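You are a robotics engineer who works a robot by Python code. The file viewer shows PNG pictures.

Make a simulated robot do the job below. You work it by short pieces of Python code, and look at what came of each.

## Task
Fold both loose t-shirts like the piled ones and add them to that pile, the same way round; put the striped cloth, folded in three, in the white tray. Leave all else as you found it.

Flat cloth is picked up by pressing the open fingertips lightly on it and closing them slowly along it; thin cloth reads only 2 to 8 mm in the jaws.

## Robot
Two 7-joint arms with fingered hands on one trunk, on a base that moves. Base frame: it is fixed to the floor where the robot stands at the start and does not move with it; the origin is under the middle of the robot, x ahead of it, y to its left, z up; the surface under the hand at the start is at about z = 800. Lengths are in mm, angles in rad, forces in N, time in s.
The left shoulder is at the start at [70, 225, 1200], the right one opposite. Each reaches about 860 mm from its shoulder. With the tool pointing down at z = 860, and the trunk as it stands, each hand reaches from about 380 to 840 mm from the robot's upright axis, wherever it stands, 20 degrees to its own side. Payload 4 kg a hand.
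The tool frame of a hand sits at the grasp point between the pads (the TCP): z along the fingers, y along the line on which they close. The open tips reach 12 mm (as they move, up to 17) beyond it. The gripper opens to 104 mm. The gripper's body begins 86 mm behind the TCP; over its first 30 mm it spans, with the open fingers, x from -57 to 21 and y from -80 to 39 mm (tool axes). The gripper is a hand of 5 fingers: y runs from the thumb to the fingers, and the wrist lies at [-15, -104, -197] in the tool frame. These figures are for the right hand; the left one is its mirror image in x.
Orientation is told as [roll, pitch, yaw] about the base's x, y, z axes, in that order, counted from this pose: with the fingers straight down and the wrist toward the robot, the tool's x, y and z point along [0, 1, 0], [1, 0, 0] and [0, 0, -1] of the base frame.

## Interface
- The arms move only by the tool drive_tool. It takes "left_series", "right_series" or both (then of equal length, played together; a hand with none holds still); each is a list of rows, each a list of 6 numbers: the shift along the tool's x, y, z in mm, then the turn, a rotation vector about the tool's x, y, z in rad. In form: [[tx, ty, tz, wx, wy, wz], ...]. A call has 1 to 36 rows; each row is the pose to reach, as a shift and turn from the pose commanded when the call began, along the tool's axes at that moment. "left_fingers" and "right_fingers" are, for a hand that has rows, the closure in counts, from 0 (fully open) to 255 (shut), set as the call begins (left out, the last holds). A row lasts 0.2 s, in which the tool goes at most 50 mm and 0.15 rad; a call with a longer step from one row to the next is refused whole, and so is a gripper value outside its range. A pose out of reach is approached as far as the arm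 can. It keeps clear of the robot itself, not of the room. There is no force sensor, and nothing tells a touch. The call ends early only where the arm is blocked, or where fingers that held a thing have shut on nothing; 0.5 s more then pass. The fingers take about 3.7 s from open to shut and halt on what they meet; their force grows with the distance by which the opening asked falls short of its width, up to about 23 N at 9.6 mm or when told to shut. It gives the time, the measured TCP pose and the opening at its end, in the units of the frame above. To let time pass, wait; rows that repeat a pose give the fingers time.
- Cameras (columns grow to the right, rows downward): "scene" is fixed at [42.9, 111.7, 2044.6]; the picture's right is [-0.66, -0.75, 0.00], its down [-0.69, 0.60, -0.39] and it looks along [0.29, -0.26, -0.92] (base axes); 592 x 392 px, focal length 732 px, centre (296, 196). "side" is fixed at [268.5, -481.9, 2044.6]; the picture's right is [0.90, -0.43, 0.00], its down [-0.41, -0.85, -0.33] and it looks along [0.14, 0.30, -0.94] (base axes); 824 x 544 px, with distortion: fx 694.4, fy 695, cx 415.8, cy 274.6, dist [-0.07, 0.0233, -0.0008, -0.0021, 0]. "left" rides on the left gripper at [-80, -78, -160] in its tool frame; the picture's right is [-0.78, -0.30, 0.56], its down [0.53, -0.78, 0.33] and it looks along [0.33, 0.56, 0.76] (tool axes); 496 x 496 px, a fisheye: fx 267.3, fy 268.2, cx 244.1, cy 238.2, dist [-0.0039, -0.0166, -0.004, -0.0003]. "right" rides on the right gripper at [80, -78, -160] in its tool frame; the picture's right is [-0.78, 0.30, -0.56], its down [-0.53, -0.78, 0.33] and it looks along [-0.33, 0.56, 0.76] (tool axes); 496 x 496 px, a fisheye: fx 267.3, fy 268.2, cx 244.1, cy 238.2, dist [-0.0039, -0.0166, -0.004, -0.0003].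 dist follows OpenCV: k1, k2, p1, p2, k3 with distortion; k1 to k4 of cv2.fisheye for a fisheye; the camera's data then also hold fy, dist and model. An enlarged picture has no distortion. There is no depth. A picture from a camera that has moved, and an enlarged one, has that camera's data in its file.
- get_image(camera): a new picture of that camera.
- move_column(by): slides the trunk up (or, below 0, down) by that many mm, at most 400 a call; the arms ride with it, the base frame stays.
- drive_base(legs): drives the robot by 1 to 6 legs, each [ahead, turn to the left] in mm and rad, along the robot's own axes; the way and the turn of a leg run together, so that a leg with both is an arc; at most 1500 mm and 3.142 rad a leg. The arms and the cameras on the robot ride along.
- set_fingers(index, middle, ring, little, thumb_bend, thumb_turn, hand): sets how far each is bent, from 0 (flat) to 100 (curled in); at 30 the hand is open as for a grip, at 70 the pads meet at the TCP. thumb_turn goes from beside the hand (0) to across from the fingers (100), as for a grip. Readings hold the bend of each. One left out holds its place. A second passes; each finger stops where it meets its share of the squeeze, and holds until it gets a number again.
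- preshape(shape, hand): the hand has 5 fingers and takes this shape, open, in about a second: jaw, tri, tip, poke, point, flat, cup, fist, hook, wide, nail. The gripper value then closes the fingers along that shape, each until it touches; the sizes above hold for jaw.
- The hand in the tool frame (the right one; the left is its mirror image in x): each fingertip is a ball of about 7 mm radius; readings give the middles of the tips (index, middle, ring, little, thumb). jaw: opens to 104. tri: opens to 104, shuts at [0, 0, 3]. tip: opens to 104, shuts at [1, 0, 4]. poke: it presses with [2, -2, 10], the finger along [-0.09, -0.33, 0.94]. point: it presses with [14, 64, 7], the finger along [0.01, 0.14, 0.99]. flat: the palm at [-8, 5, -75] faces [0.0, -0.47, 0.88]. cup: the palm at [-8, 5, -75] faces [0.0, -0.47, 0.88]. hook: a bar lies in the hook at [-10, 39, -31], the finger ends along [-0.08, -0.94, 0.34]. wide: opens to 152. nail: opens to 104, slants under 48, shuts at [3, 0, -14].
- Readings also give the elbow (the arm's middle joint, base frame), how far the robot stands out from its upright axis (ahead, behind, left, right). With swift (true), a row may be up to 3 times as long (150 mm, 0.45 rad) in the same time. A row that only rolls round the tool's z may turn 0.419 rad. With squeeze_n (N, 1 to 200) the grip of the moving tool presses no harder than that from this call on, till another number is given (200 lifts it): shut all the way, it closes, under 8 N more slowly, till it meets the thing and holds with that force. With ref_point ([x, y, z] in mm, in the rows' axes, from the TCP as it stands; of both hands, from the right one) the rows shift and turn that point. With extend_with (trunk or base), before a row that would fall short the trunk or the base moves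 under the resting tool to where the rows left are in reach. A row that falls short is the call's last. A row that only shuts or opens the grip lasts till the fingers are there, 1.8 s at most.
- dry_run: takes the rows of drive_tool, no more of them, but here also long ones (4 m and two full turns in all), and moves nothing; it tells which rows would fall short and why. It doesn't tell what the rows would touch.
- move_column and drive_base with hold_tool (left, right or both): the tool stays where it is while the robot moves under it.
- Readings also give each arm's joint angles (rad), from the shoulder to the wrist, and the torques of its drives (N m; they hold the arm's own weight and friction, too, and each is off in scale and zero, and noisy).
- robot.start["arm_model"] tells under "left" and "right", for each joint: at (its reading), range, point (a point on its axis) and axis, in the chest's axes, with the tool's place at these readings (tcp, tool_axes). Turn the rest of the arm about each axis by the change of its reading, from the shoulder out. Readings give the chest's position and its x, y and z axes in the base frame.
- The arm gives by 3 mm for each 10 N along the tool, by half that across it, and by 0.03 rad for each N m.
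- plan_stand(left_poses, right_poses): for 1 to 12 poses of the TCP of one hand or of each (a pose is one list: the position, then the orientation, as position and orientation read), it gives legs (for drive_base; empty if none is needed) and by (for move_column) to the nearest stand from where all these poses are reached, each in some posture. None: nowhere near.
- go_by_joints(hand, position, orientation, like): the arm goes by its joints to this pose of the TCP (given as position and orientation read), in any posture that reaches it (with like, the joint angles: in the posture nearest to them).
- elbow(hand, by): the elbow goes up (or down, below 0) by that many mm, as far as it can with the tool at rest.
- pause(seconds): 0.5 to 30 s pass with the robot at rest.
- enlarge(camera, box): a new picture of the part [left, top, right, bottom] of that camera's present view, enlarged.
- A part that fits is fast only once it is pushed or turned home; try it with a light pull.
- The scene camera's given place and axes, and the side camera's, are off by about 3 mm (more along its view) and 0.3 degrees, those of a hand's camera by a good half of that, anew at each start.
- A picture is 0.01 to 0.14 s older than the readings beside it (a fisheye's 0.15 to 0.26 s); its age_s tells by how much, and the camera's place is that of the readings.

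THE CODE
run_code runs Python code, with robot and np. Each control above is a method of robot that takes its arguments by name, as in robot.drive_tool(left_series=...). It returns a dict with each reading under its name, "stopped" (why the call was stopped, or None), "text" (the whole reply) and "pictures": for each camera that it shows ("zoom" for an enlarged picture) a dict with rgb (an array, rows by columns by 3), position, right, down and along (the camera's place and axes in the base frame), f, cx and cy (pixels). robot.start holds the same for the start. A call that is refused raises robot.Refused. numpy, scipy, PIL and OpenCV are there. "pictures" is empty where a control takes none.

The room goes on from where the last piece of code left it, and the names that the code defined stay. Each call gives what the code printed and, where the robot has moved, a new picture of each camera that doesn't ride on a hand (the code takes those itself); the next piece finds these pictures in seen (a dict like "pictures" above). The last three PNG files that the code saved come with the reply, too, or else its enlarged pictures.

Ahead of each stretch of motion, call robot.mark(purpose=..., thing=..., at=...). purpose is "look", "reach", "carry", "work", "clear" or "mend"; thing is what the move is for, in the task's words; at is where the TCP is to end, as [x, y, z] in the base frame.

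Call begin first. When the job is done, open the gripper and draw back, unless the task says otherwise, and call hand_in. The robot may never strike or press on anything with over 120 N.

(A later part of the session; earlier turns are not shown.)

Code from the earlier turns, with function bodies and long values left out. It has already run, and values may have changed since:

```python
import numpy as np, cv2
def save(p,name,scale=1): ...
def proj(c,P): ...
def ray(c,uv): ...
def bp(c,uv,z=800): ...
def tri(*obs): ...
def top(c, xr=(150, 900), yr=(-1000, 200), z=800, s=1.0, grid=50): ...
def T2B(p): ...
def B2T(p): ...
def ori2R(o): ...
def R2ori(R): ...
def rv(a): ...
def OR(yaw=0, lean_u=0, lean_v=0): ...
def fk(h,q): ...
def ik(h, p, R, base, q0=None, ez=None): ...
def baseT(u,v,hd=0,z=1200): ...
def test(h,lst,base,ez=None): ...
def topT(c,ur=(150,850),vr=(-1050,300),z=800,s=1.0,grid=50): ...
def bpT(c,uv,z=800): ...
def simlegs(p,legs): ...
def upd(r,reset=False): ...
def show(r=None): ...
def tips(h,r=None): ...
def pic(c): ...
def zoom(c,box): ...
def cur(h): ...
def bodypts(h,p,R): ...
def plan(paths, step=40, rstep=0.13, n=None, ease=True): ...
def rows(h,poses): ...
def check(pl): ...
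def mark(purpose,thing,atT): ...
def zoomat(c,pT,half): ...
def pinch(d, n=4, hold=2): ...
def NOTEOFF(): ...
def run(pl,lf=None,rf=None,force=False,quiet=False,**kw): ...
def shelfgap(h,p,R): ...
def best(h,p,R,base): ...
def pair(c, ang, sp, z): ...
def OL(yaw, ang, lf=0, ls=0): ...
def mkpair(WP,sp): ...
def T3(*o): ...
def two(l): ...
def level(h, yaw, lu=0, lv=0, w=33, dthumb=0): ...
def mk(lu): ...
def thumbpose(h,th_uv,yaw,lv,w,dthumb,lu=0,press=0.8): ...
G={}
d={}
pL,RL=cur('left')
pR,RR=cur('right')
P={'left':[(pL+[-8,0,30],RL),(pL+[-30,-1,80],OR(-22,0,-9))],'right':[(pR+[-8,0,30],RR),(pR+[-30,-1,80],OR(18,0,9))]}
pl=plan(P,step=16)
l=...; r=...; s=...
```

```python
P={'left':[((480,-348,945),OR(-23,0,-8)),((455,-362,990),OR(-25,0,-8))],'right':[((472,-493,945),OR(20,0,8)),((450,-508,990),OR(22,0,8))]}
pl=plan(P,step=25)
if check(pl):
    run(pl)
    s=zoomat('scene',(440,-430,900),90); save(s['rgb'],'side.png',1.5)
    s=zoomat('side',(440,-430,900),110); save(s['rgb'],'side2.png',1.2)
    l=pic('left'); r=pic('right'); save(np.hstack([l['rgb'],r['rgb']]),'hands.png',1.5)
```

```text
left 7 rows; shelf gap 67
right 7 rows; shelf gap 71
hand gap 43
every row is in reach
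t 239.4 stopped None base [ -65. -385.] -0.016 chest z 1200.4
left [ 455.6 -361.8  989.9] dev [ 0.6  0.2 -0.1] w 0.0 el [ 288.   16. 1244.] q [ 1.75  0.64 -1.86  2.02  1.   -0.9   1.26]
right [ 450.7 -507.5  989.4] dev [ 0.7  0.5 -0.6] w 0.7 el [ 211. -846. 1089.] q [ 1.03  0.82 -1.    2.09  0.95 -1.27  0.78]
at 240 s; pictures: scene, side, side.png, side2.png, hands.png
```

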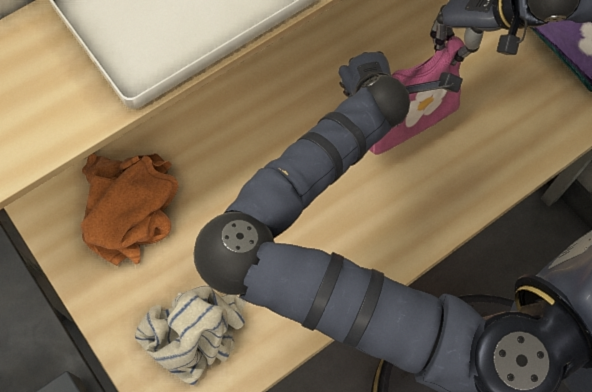

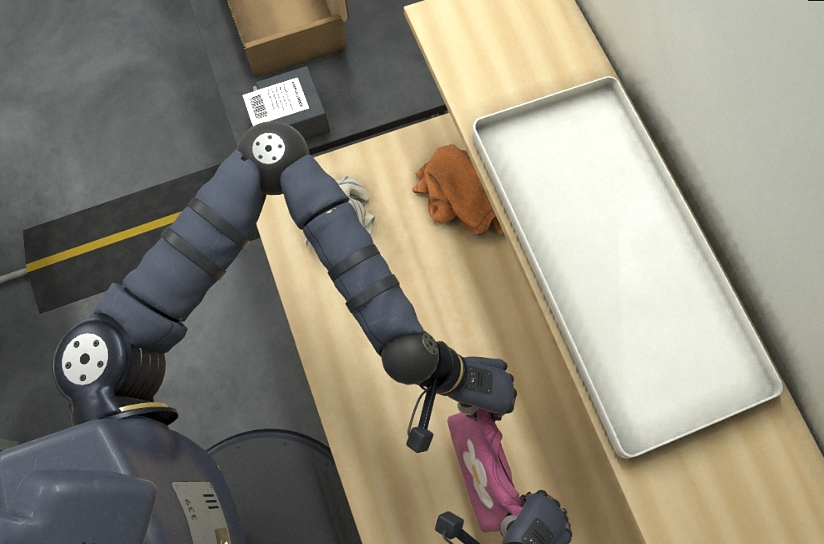

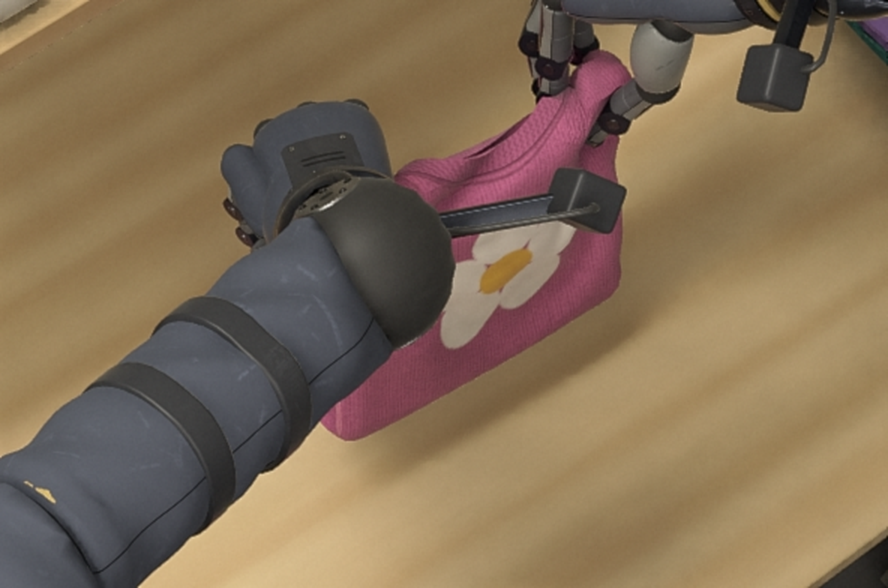

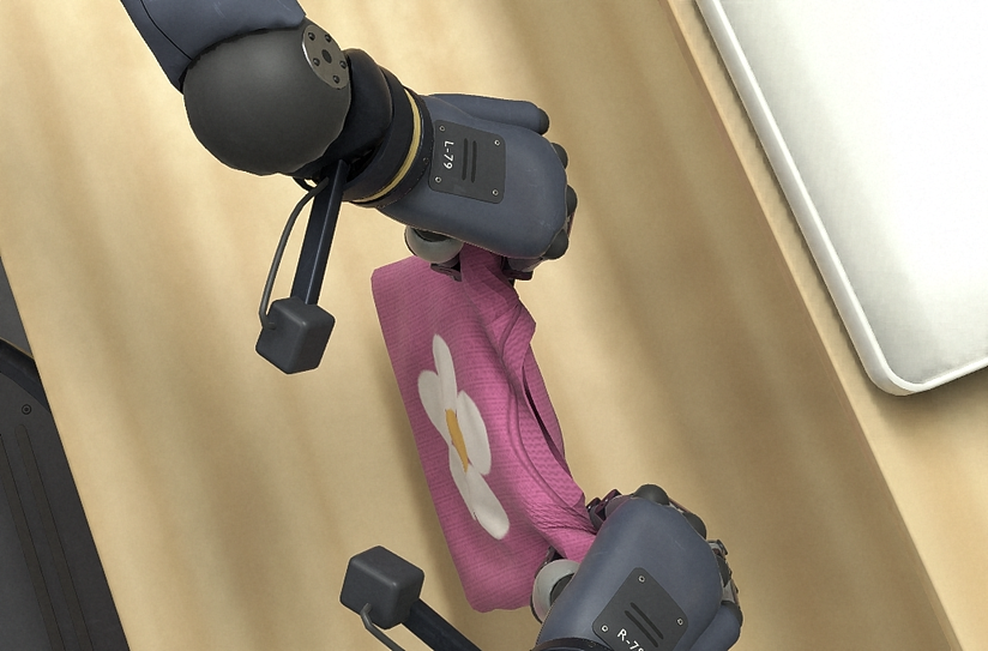

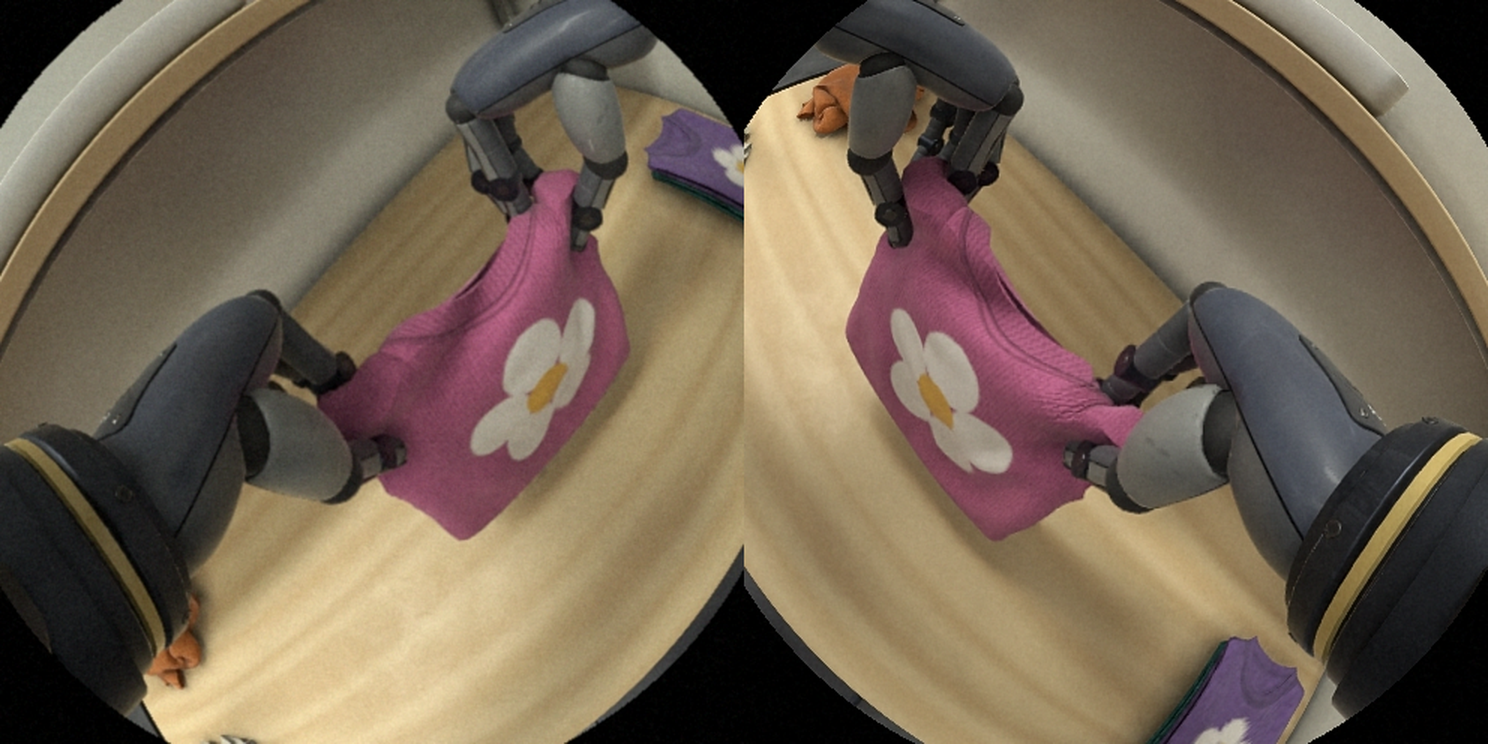

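```python
print(T3((l,(465,540),1.5),(r,(102,338),1.5)), T3((l,(630,355),1.5),(r,(254,540),1.5)))
rr=robot.drive_base(legs=[[45,-0.5]]); upd(rr,True); show()
l=pic('left'); r=pic('right'); save(np.hstack([l['rgb'],r['rgb']]),'hands.png',1.5)
save(np.hstack([topT(l,(230,550),(-1030,-710),833,2,20),topT(r,(230,550),(-1030,-710),833,2,20)]),'c.png',1)
```

```text
(array([ 409.4, -338.3,  874.4]), [3.5, 3.5]) (array([ 400.3, -525. ,  855.9]), [0.2, 0.2])
t 242.3 stopped None base [ -17. -398.] -0.514 chest z 1200.5
left [ 447.9 -624.2  989.5] dev [0. 0. 0.] w 0.0 el [ 482. -213. 1244.] q [ 1.75  0.64 -1.86  2.03  1.   -0.9   1.26]
right [ 373.9 -750.5  989.8] dev [0. 0. 0.] w 0.7 el [ 1.000e+00 -9.320e+02  1.089e+03] q [ 1.04  0.82 -1.    2.09  0.96 -1.27  0.77]
at 242 s; pictures: scene, side, hands.png, c.png
```

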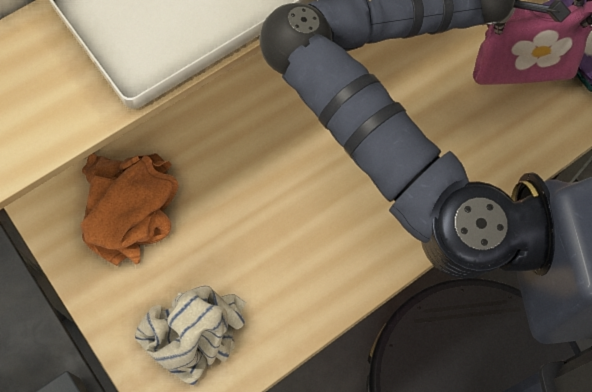

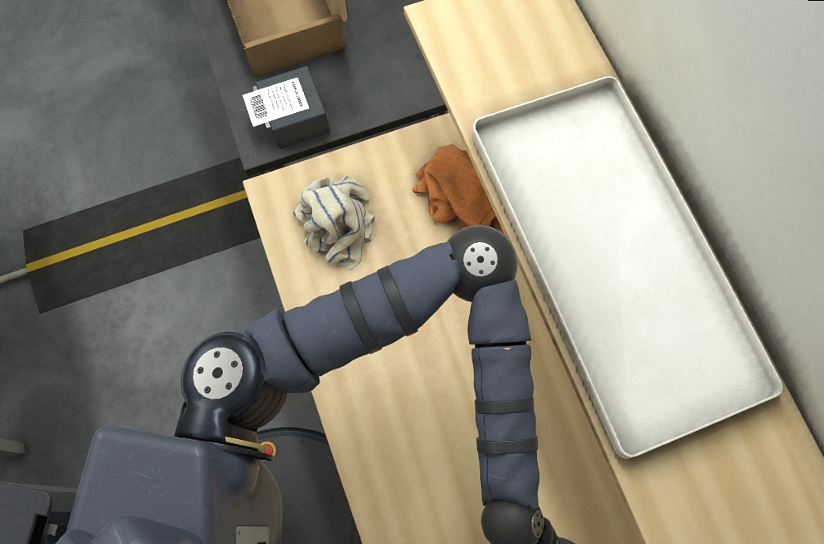

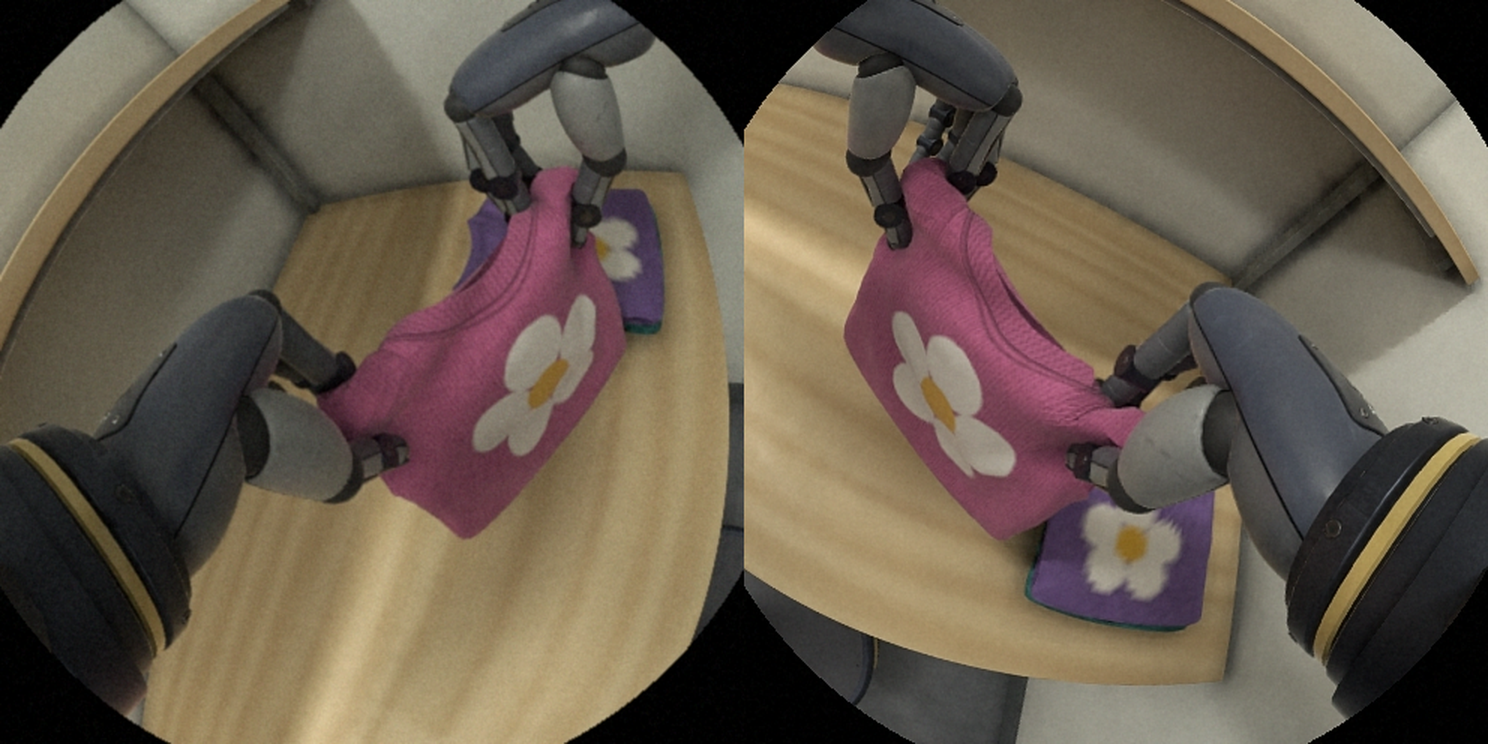

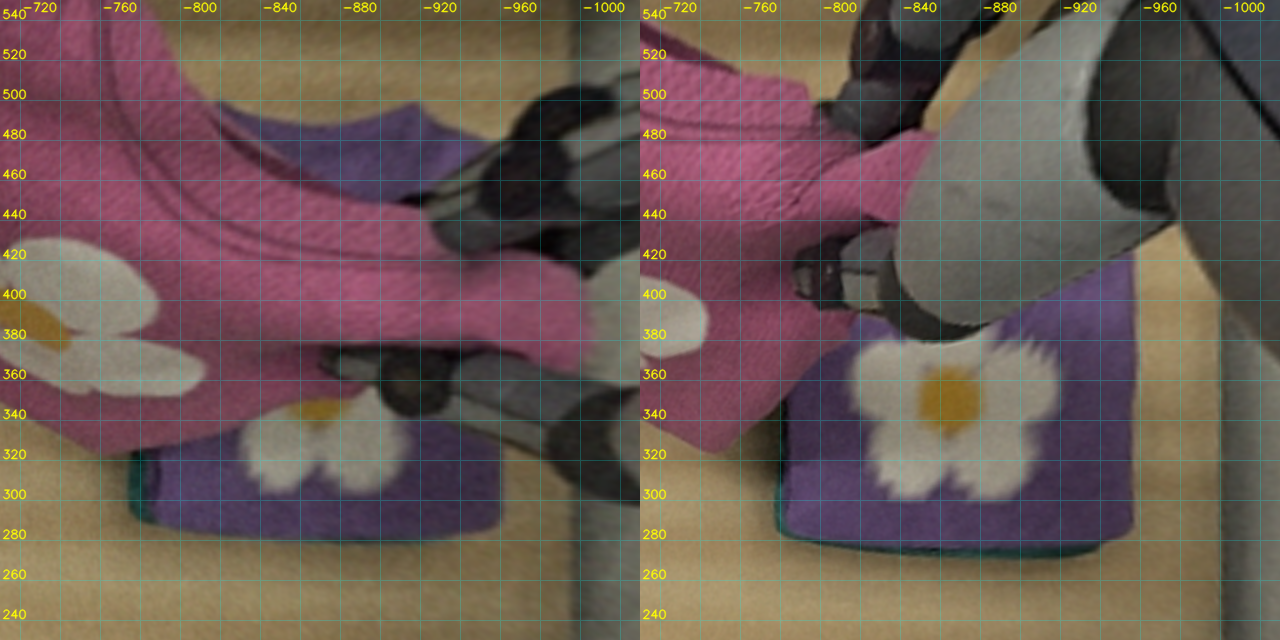

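```python
RLp=OR(-31,0,-12); RRp=OR(11,0,3)
P={'left':[((385,-715,1008),OR(-42,0,-10)),((326,-790,1000),RLp),((322,-798,982),RLp)],
   'right':[((345,-854,1008),OR(2,0,5)),((324,-935,1000),RRp),((323,-943,982),RRp)]}
pl=plan(P,step=28)
if check(pl):
    run(pl)
    l=pic('left'); r=pic('right'); save(np.hstack([l['rgb'],r['rgb']]),'hands.png',1.5)
    save(np.hstack([topT(l,(230,550),(-1030,-710),835,2,20),topT(r,(230,550),(-1030,-710),835,2,20)]),'c.png',1)
```

```text
left 10 rows; shelf gap 72
right 10 rows; shelf gap 21
hand gap 41
every row is in reach
t 245.0 stopped None base [ -17. -398.] -0.514 chest z 1200.6
left [ 321.5 -799.2  981.3] dev [-0.5 -1.2 -0.7] w 0.0 el [ 416. -440. 1194.] q [ 1.56 -0.08 -1.68  1.64  0.77 -1.45  1.85]
right [ 322.2 -943.9  981.3] dev [-0.8 -0.9 -0.7] w 0.7 el [ -81. -949. 1122.] q [ 1.    1.09 -0.88  1.65  1.55 -1.14 -0.27]
at 245 s; pictures: scene, side, hands.png, c.png
```

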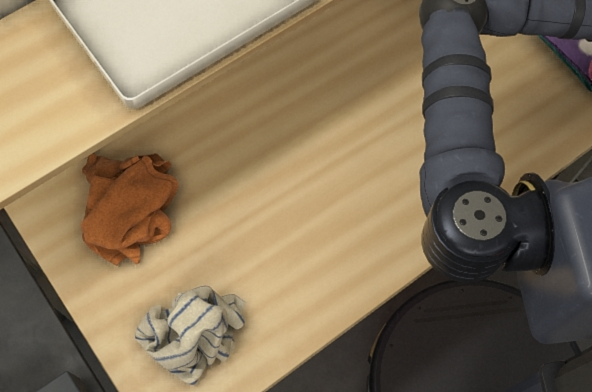

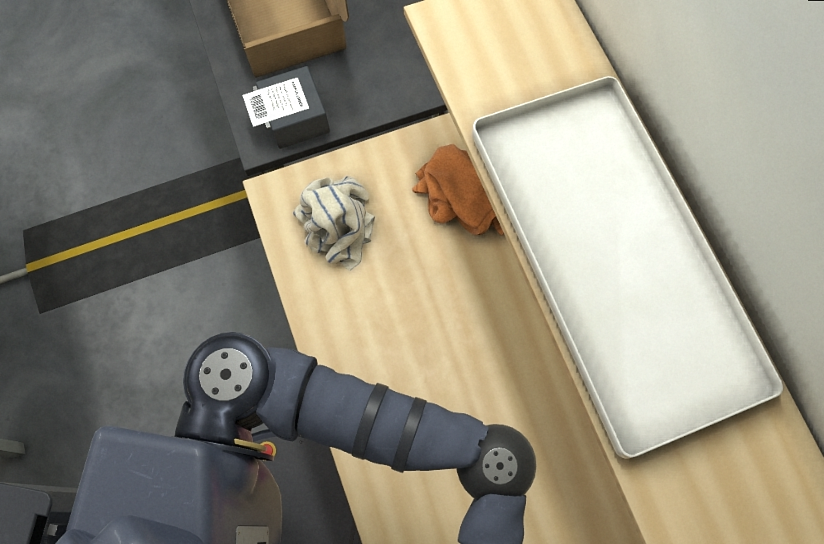

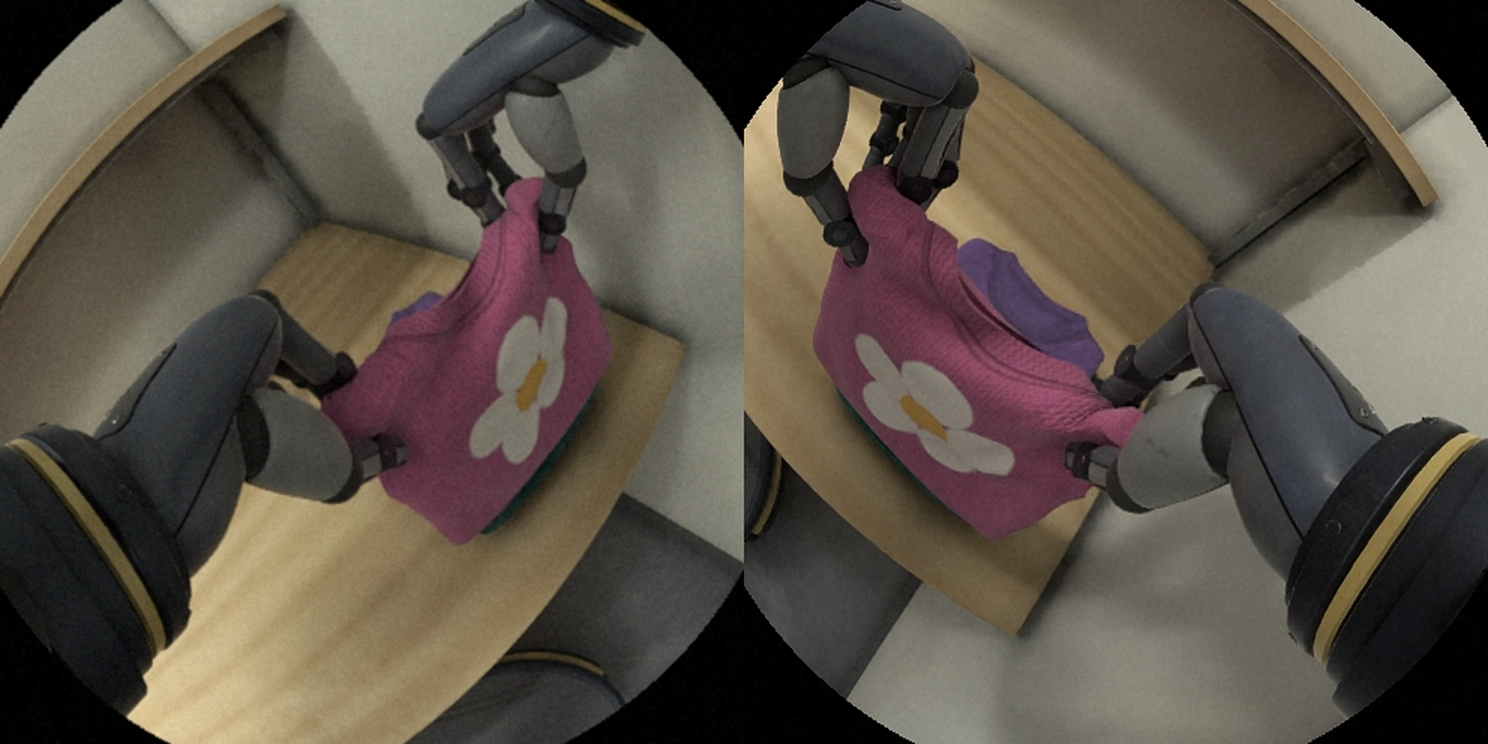

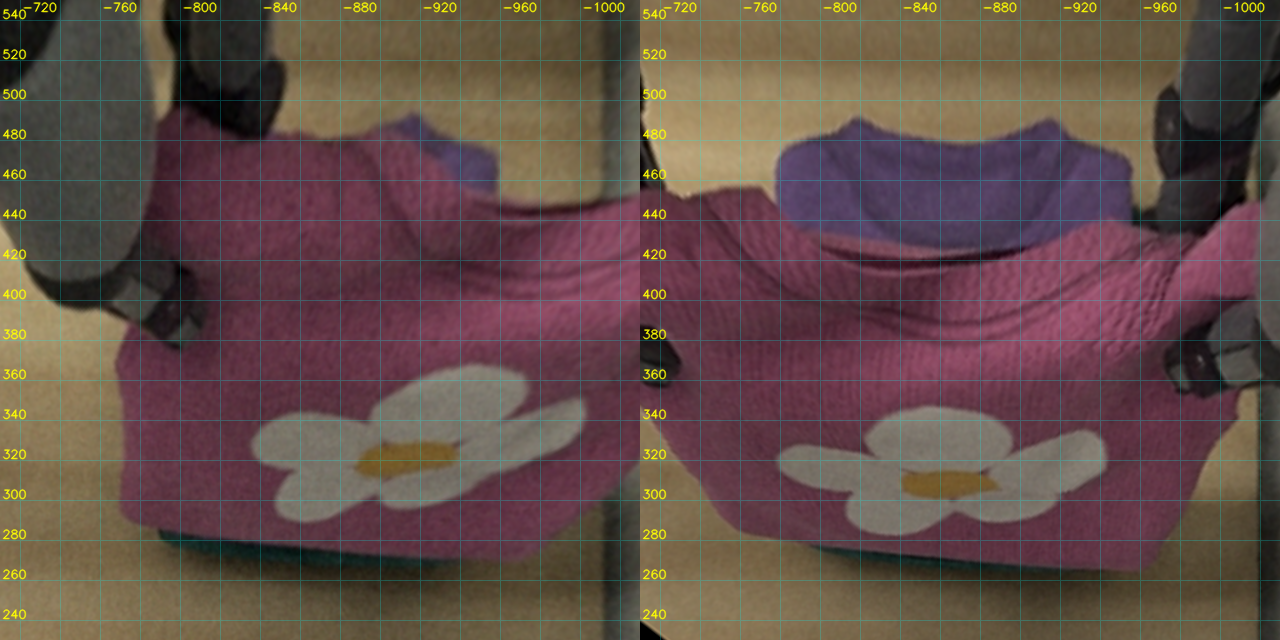

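```python
RL2=OR(-27,-4,-12); RR2=OR(13,-4,3)
P={'left':[((335,-799,964),RLp),((364,-799,934),RLp),((393,-798,894),RL2),((410,-798,858),RL2)],
   'right':[((340,-944,964),RRp),((370,-944,934),RRp),((398,-943,894),RR2),((415,-943,858),RR2)]}
pl=plan(P,step=20)
if check(pl):
    run(pl)
    l=pic('left'); r=pic('right'); save(np.hstack([l['rgb'],r['rgb']]),'hands.png',1.5)
    save(np.hstack([topT(l,(230,550),(-1030,-710),838,2,20),topT(r,(230,550),(-1030,-710),838,2,20)]),'c.png',1)
```

```text
left 10 rows; shelf gap 172
right 10 rows; shelf gap 18
hand gap 38
every row is in reach
t 247.5 stopped None base [ -17. -398.] -0.514 chest z 1200.9
left [ 407.4 -798.7  863.3] dev [-2.6 -0.7  5.3] w 0.0 el [ 422. -404. 1101.] q [ 1.27  0.02 -1.67  1.38  0.59 -1.2   1.71]
right [ 414.4 -942.4  862.9] dev [-0.6  0.6  4.9] w 0.7 el [  29. -917. 1071.] q [ 1.    0.71 -0.98  1.16  1.43 -1.06 -0.48]
at 248 s; pictures: scene, side, hands.png, c.png
```

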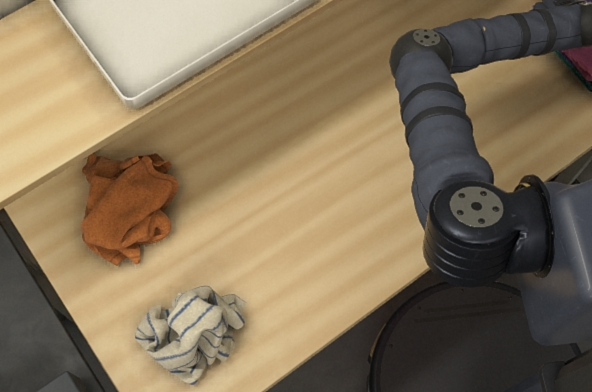

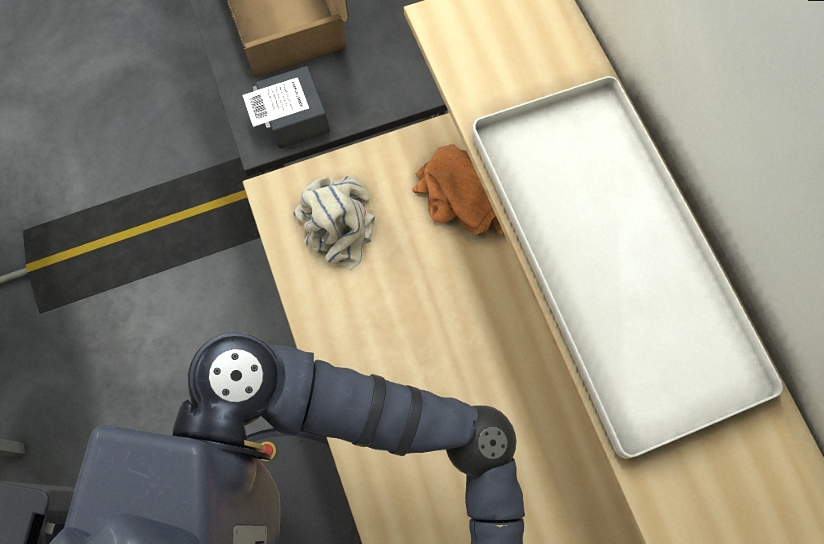

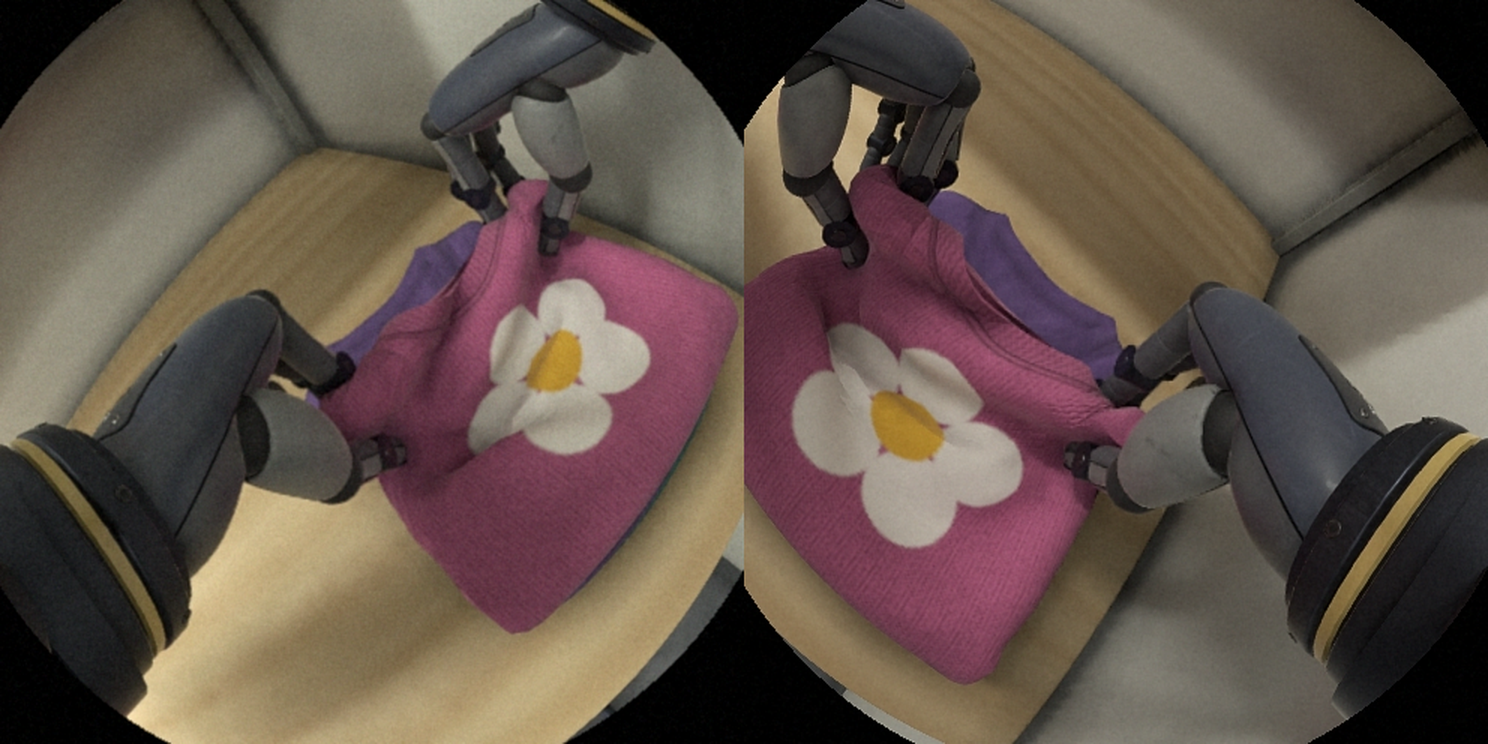

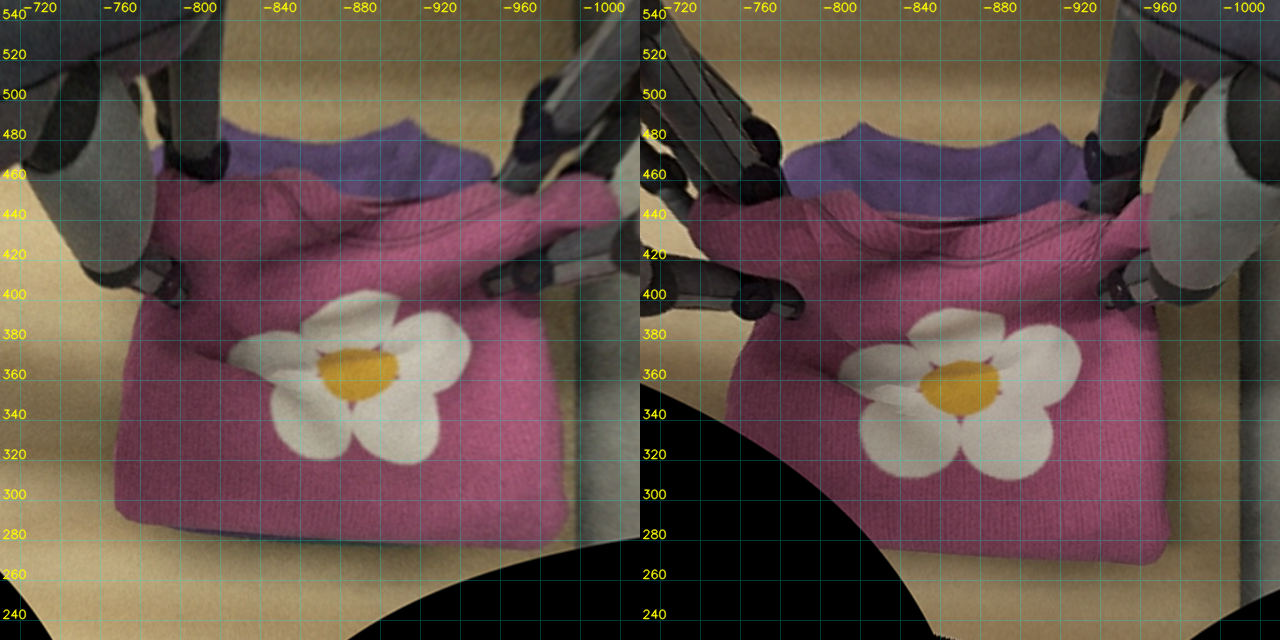

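```python
pl={}
for h in ('left','right'):
    p,R=cur(h); y=B2T(R[:,1]); yh=np.array([y[0],y[1],0]); yh/=np.linalg.norm(yh)
    dz=[7,11,13,13,13,13,13,13,14,17,24,36,52]
    dd=[2,6,10,14,18,22,26,30,34,38,42,44,44]
    pl[h]=[(p+yh*a+[0,0,b],R) for a,b in zip(dd,dz)]
if check(pl):
    mark('clear','folded pink t-shirt',(455,-875,910))
    run(pl,lf=100,rf=100)
    l=pic('left'); r=pic('right'); save(np.hstack([l['rgb'],r['rgb']]),'hands.png',1.5)
    save(np.hstack([topT(l,(230,550),(-1030,-710),845,2,20),topT(r,(230,550),(-1030,-710),845,2,20)]),'c.png',1)
```

```text
left 13 rows; shelf gap 126
right 13 rows; shelf gap 18
hand gap 10
every row is in reach
t 250.6 stopped None base [ -17. -398.] -0.514 chest z 1200.4
left [ 449.2 -818.   909.9] dev [-0.1 -0.1 -0.1] w 54.0 el [ 426. -412. 1128.] q [ 1.35  0.   -1.6   1.27  0.7  -1.18  1.57]
right [ 457.8 -933.1  910.4] dev [-0.  -0.   0.4] w 62.9 el [  72. -907. 1091.] q [ 1.13  0.6  -0.98  1.06  1.4  -1.15 -0.44]
at 251 s; pictures: scene, side, hands.png, c.png
```

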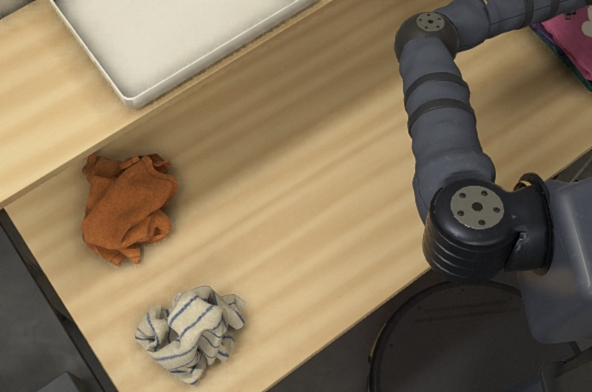

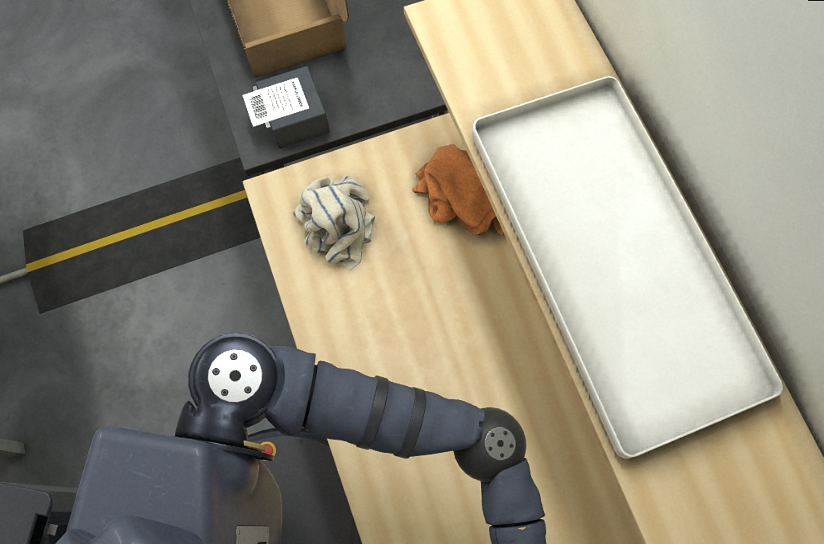

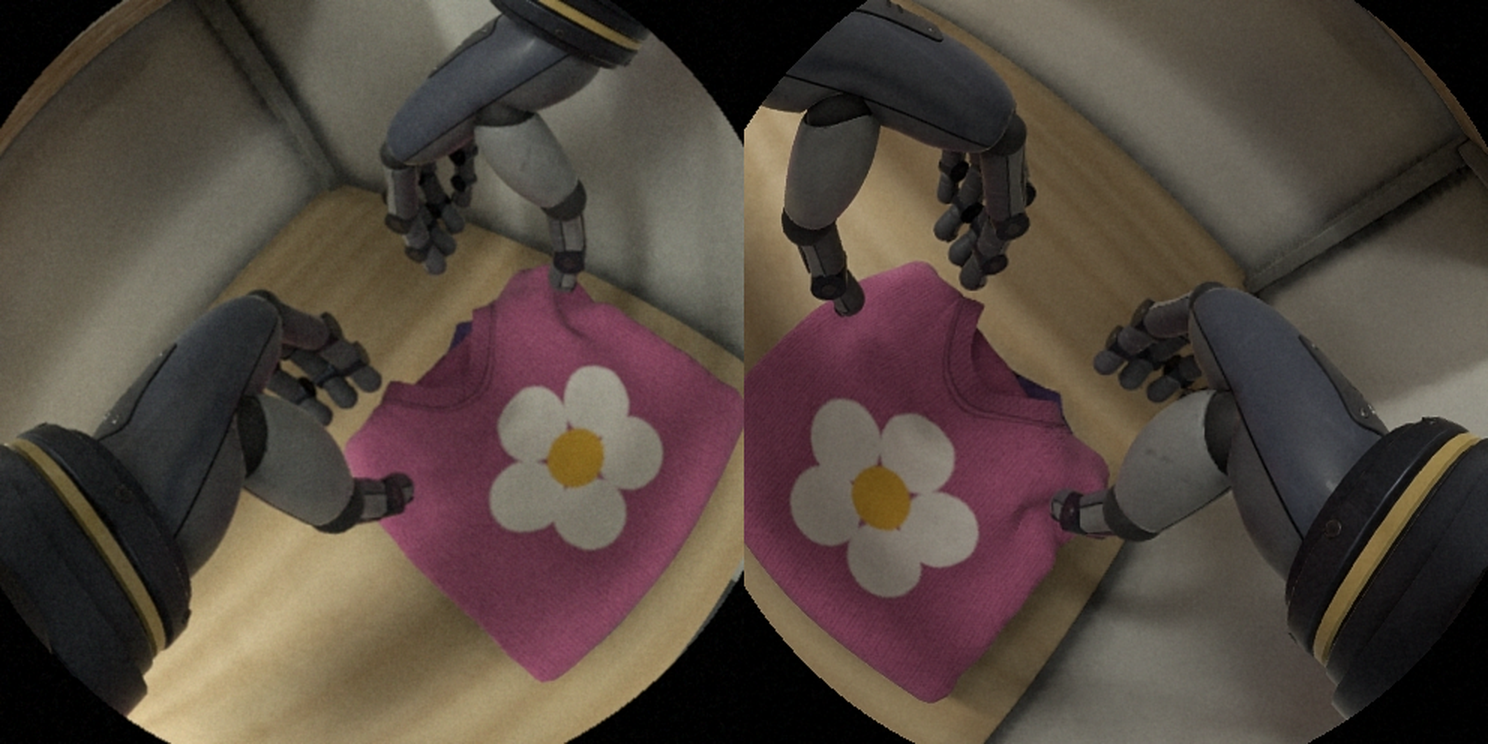

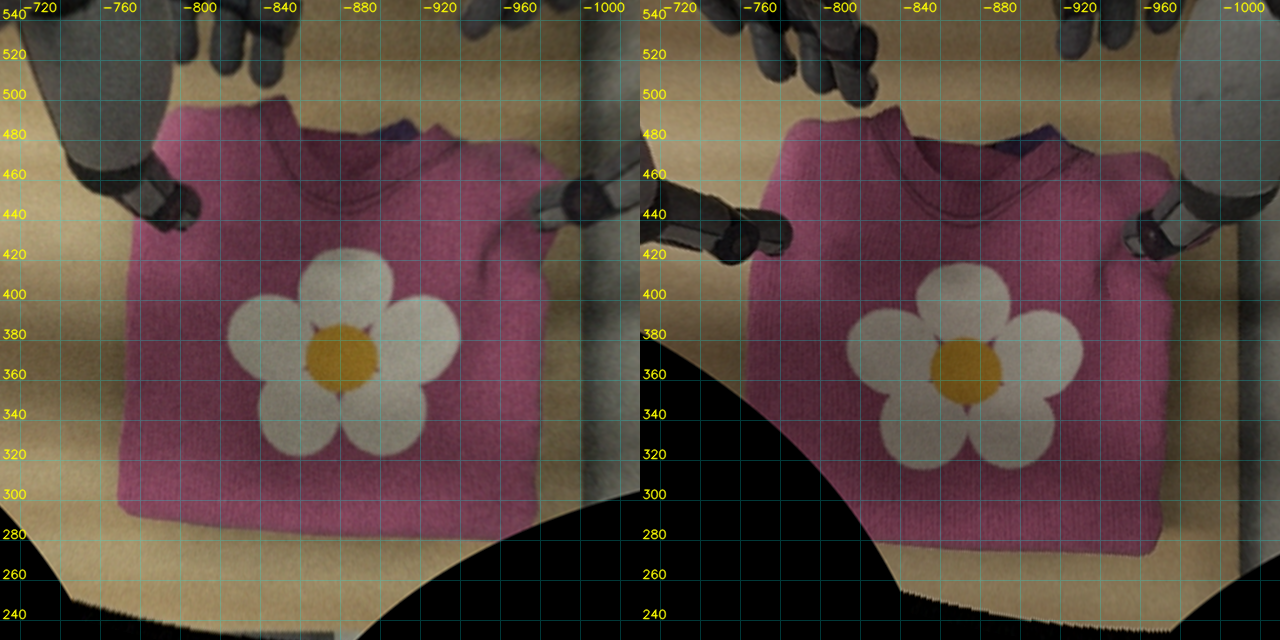

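```python
print('flower',T3((l,(576,458),1.5),(r,(881-744,497),1.5)))
print('collar L',T3((l,(387,383),1.5),(r,(984-744,305),1.5)))
print('collar R',T3((l,(472,311),1.5),(r,(1060-744,403),1.5)))
zo=zoomat('scene',(640,80,830),70); save(zo['rgb'],'a.png',1.8)
zs=zoomat('side',(600,70,830),65); save(zs['rgb'],'b.png',1.3)
zp=zoom('scene',[500,10,592,110]); save(zp['rgb'],'c.png',1.5)
```

```text
flower (array([ 367.5, -873.6,  872.4]), [1.2, 1.2])
collar L (array([ 480.4, -845.1,  879.4]), [1.0, 1.0])
collar R (array([ 470.9, -914.4,  873.3]), [0.8, 0.8])
at 251 s; pictures: a.png, b.png, c.png
```

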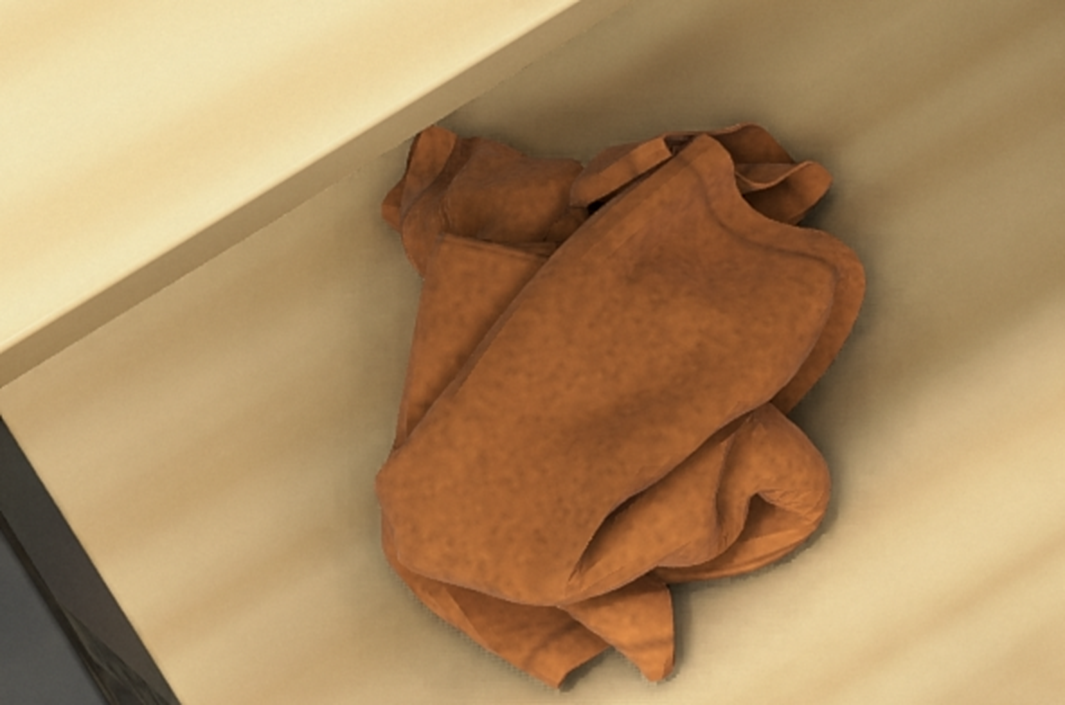

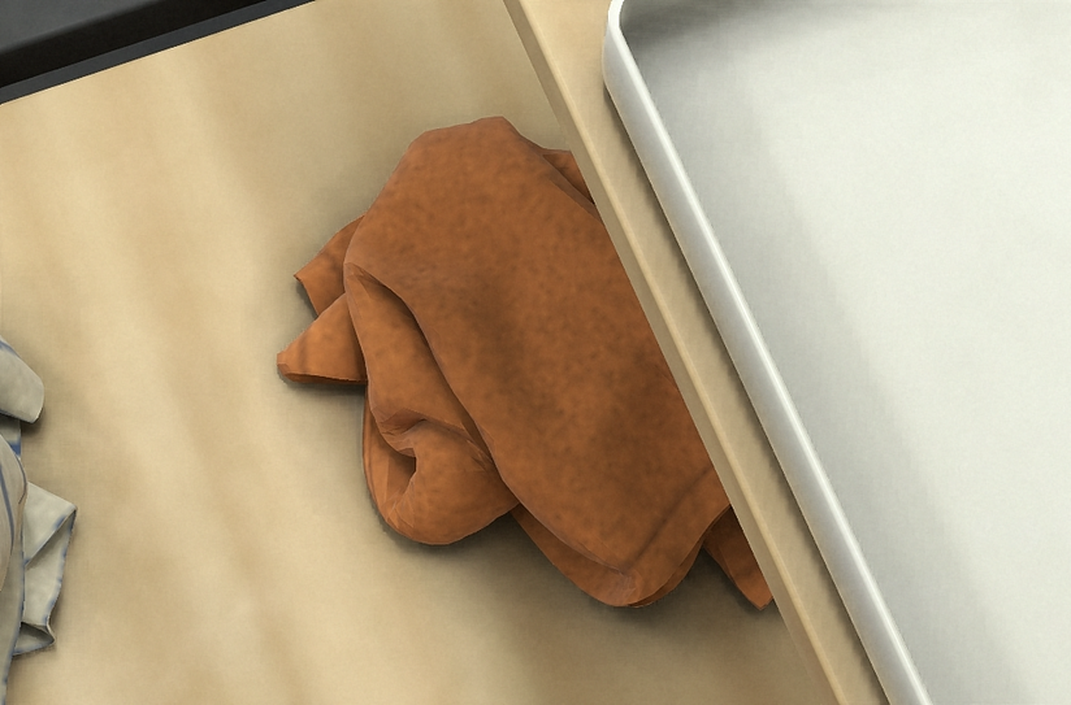

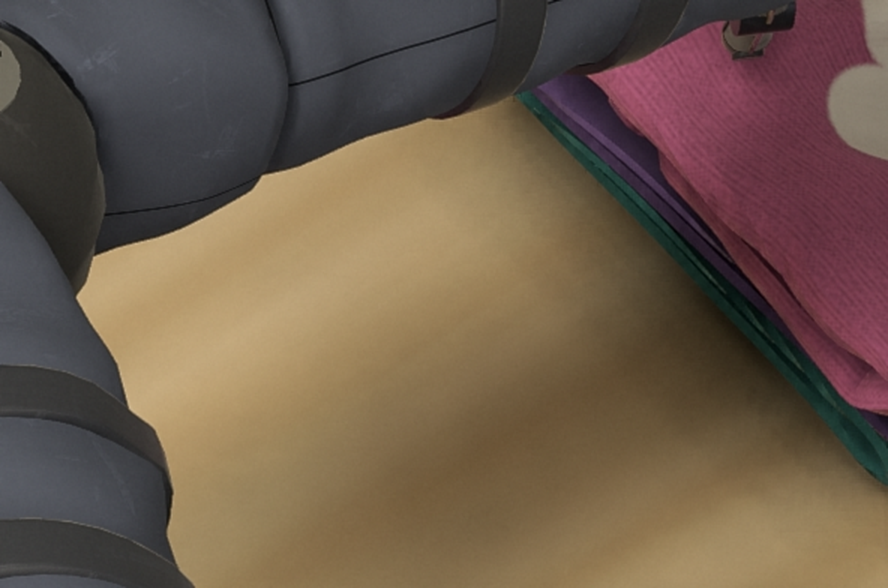

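```python
P={'left':[((470,-740,935),OR(-35,5,-10)),((520,-590,890),OR(-45,10,-18))],
   'right':[((450,-900,950),OR(5,0,0)),((430,-790,975),OR(-10,5,0))]}
pl=plan(P,step=38)
if check(pl):
    run(pl)
    a=zoomat('left',(400,-830,835),90); save(a['rgb'],'a.png',2)
    zp=zoom('scene',[500,0,592,110]); save(zp['rgb'],'c.png',1.5)
    l=pic('left'); r=pic('right'); save(np.hstack([l['rgb'],r['rgb']]),'hands.png',1.5)
```

```text
left 9 rows; shelf gap 101
right 9 rows; shelf gap 37
hand gap 16
every row is in reach
t 253.2 stopped None base [ -17. -398.] -0.514 chest z 1200.0
left [ 519.1 -589.9  890.1] dev [-0.9  0.1  0.1] w 64.2 el [ 468. -157. 1129.] q [ 1.29  0.81 -1.77  2.    0.17 -0.87  1.57]
right [ 429.7 -790.1  974.8] dev [-0.3 -0.1 -0.2] w 62.9 el [  38. -920. 1086.] q [ 1.08  0.71 -1.06  1.89  0.81 -1.26  0.71]
at 253 s; pictures: scene, side, a.png, c.png, hands.png
```

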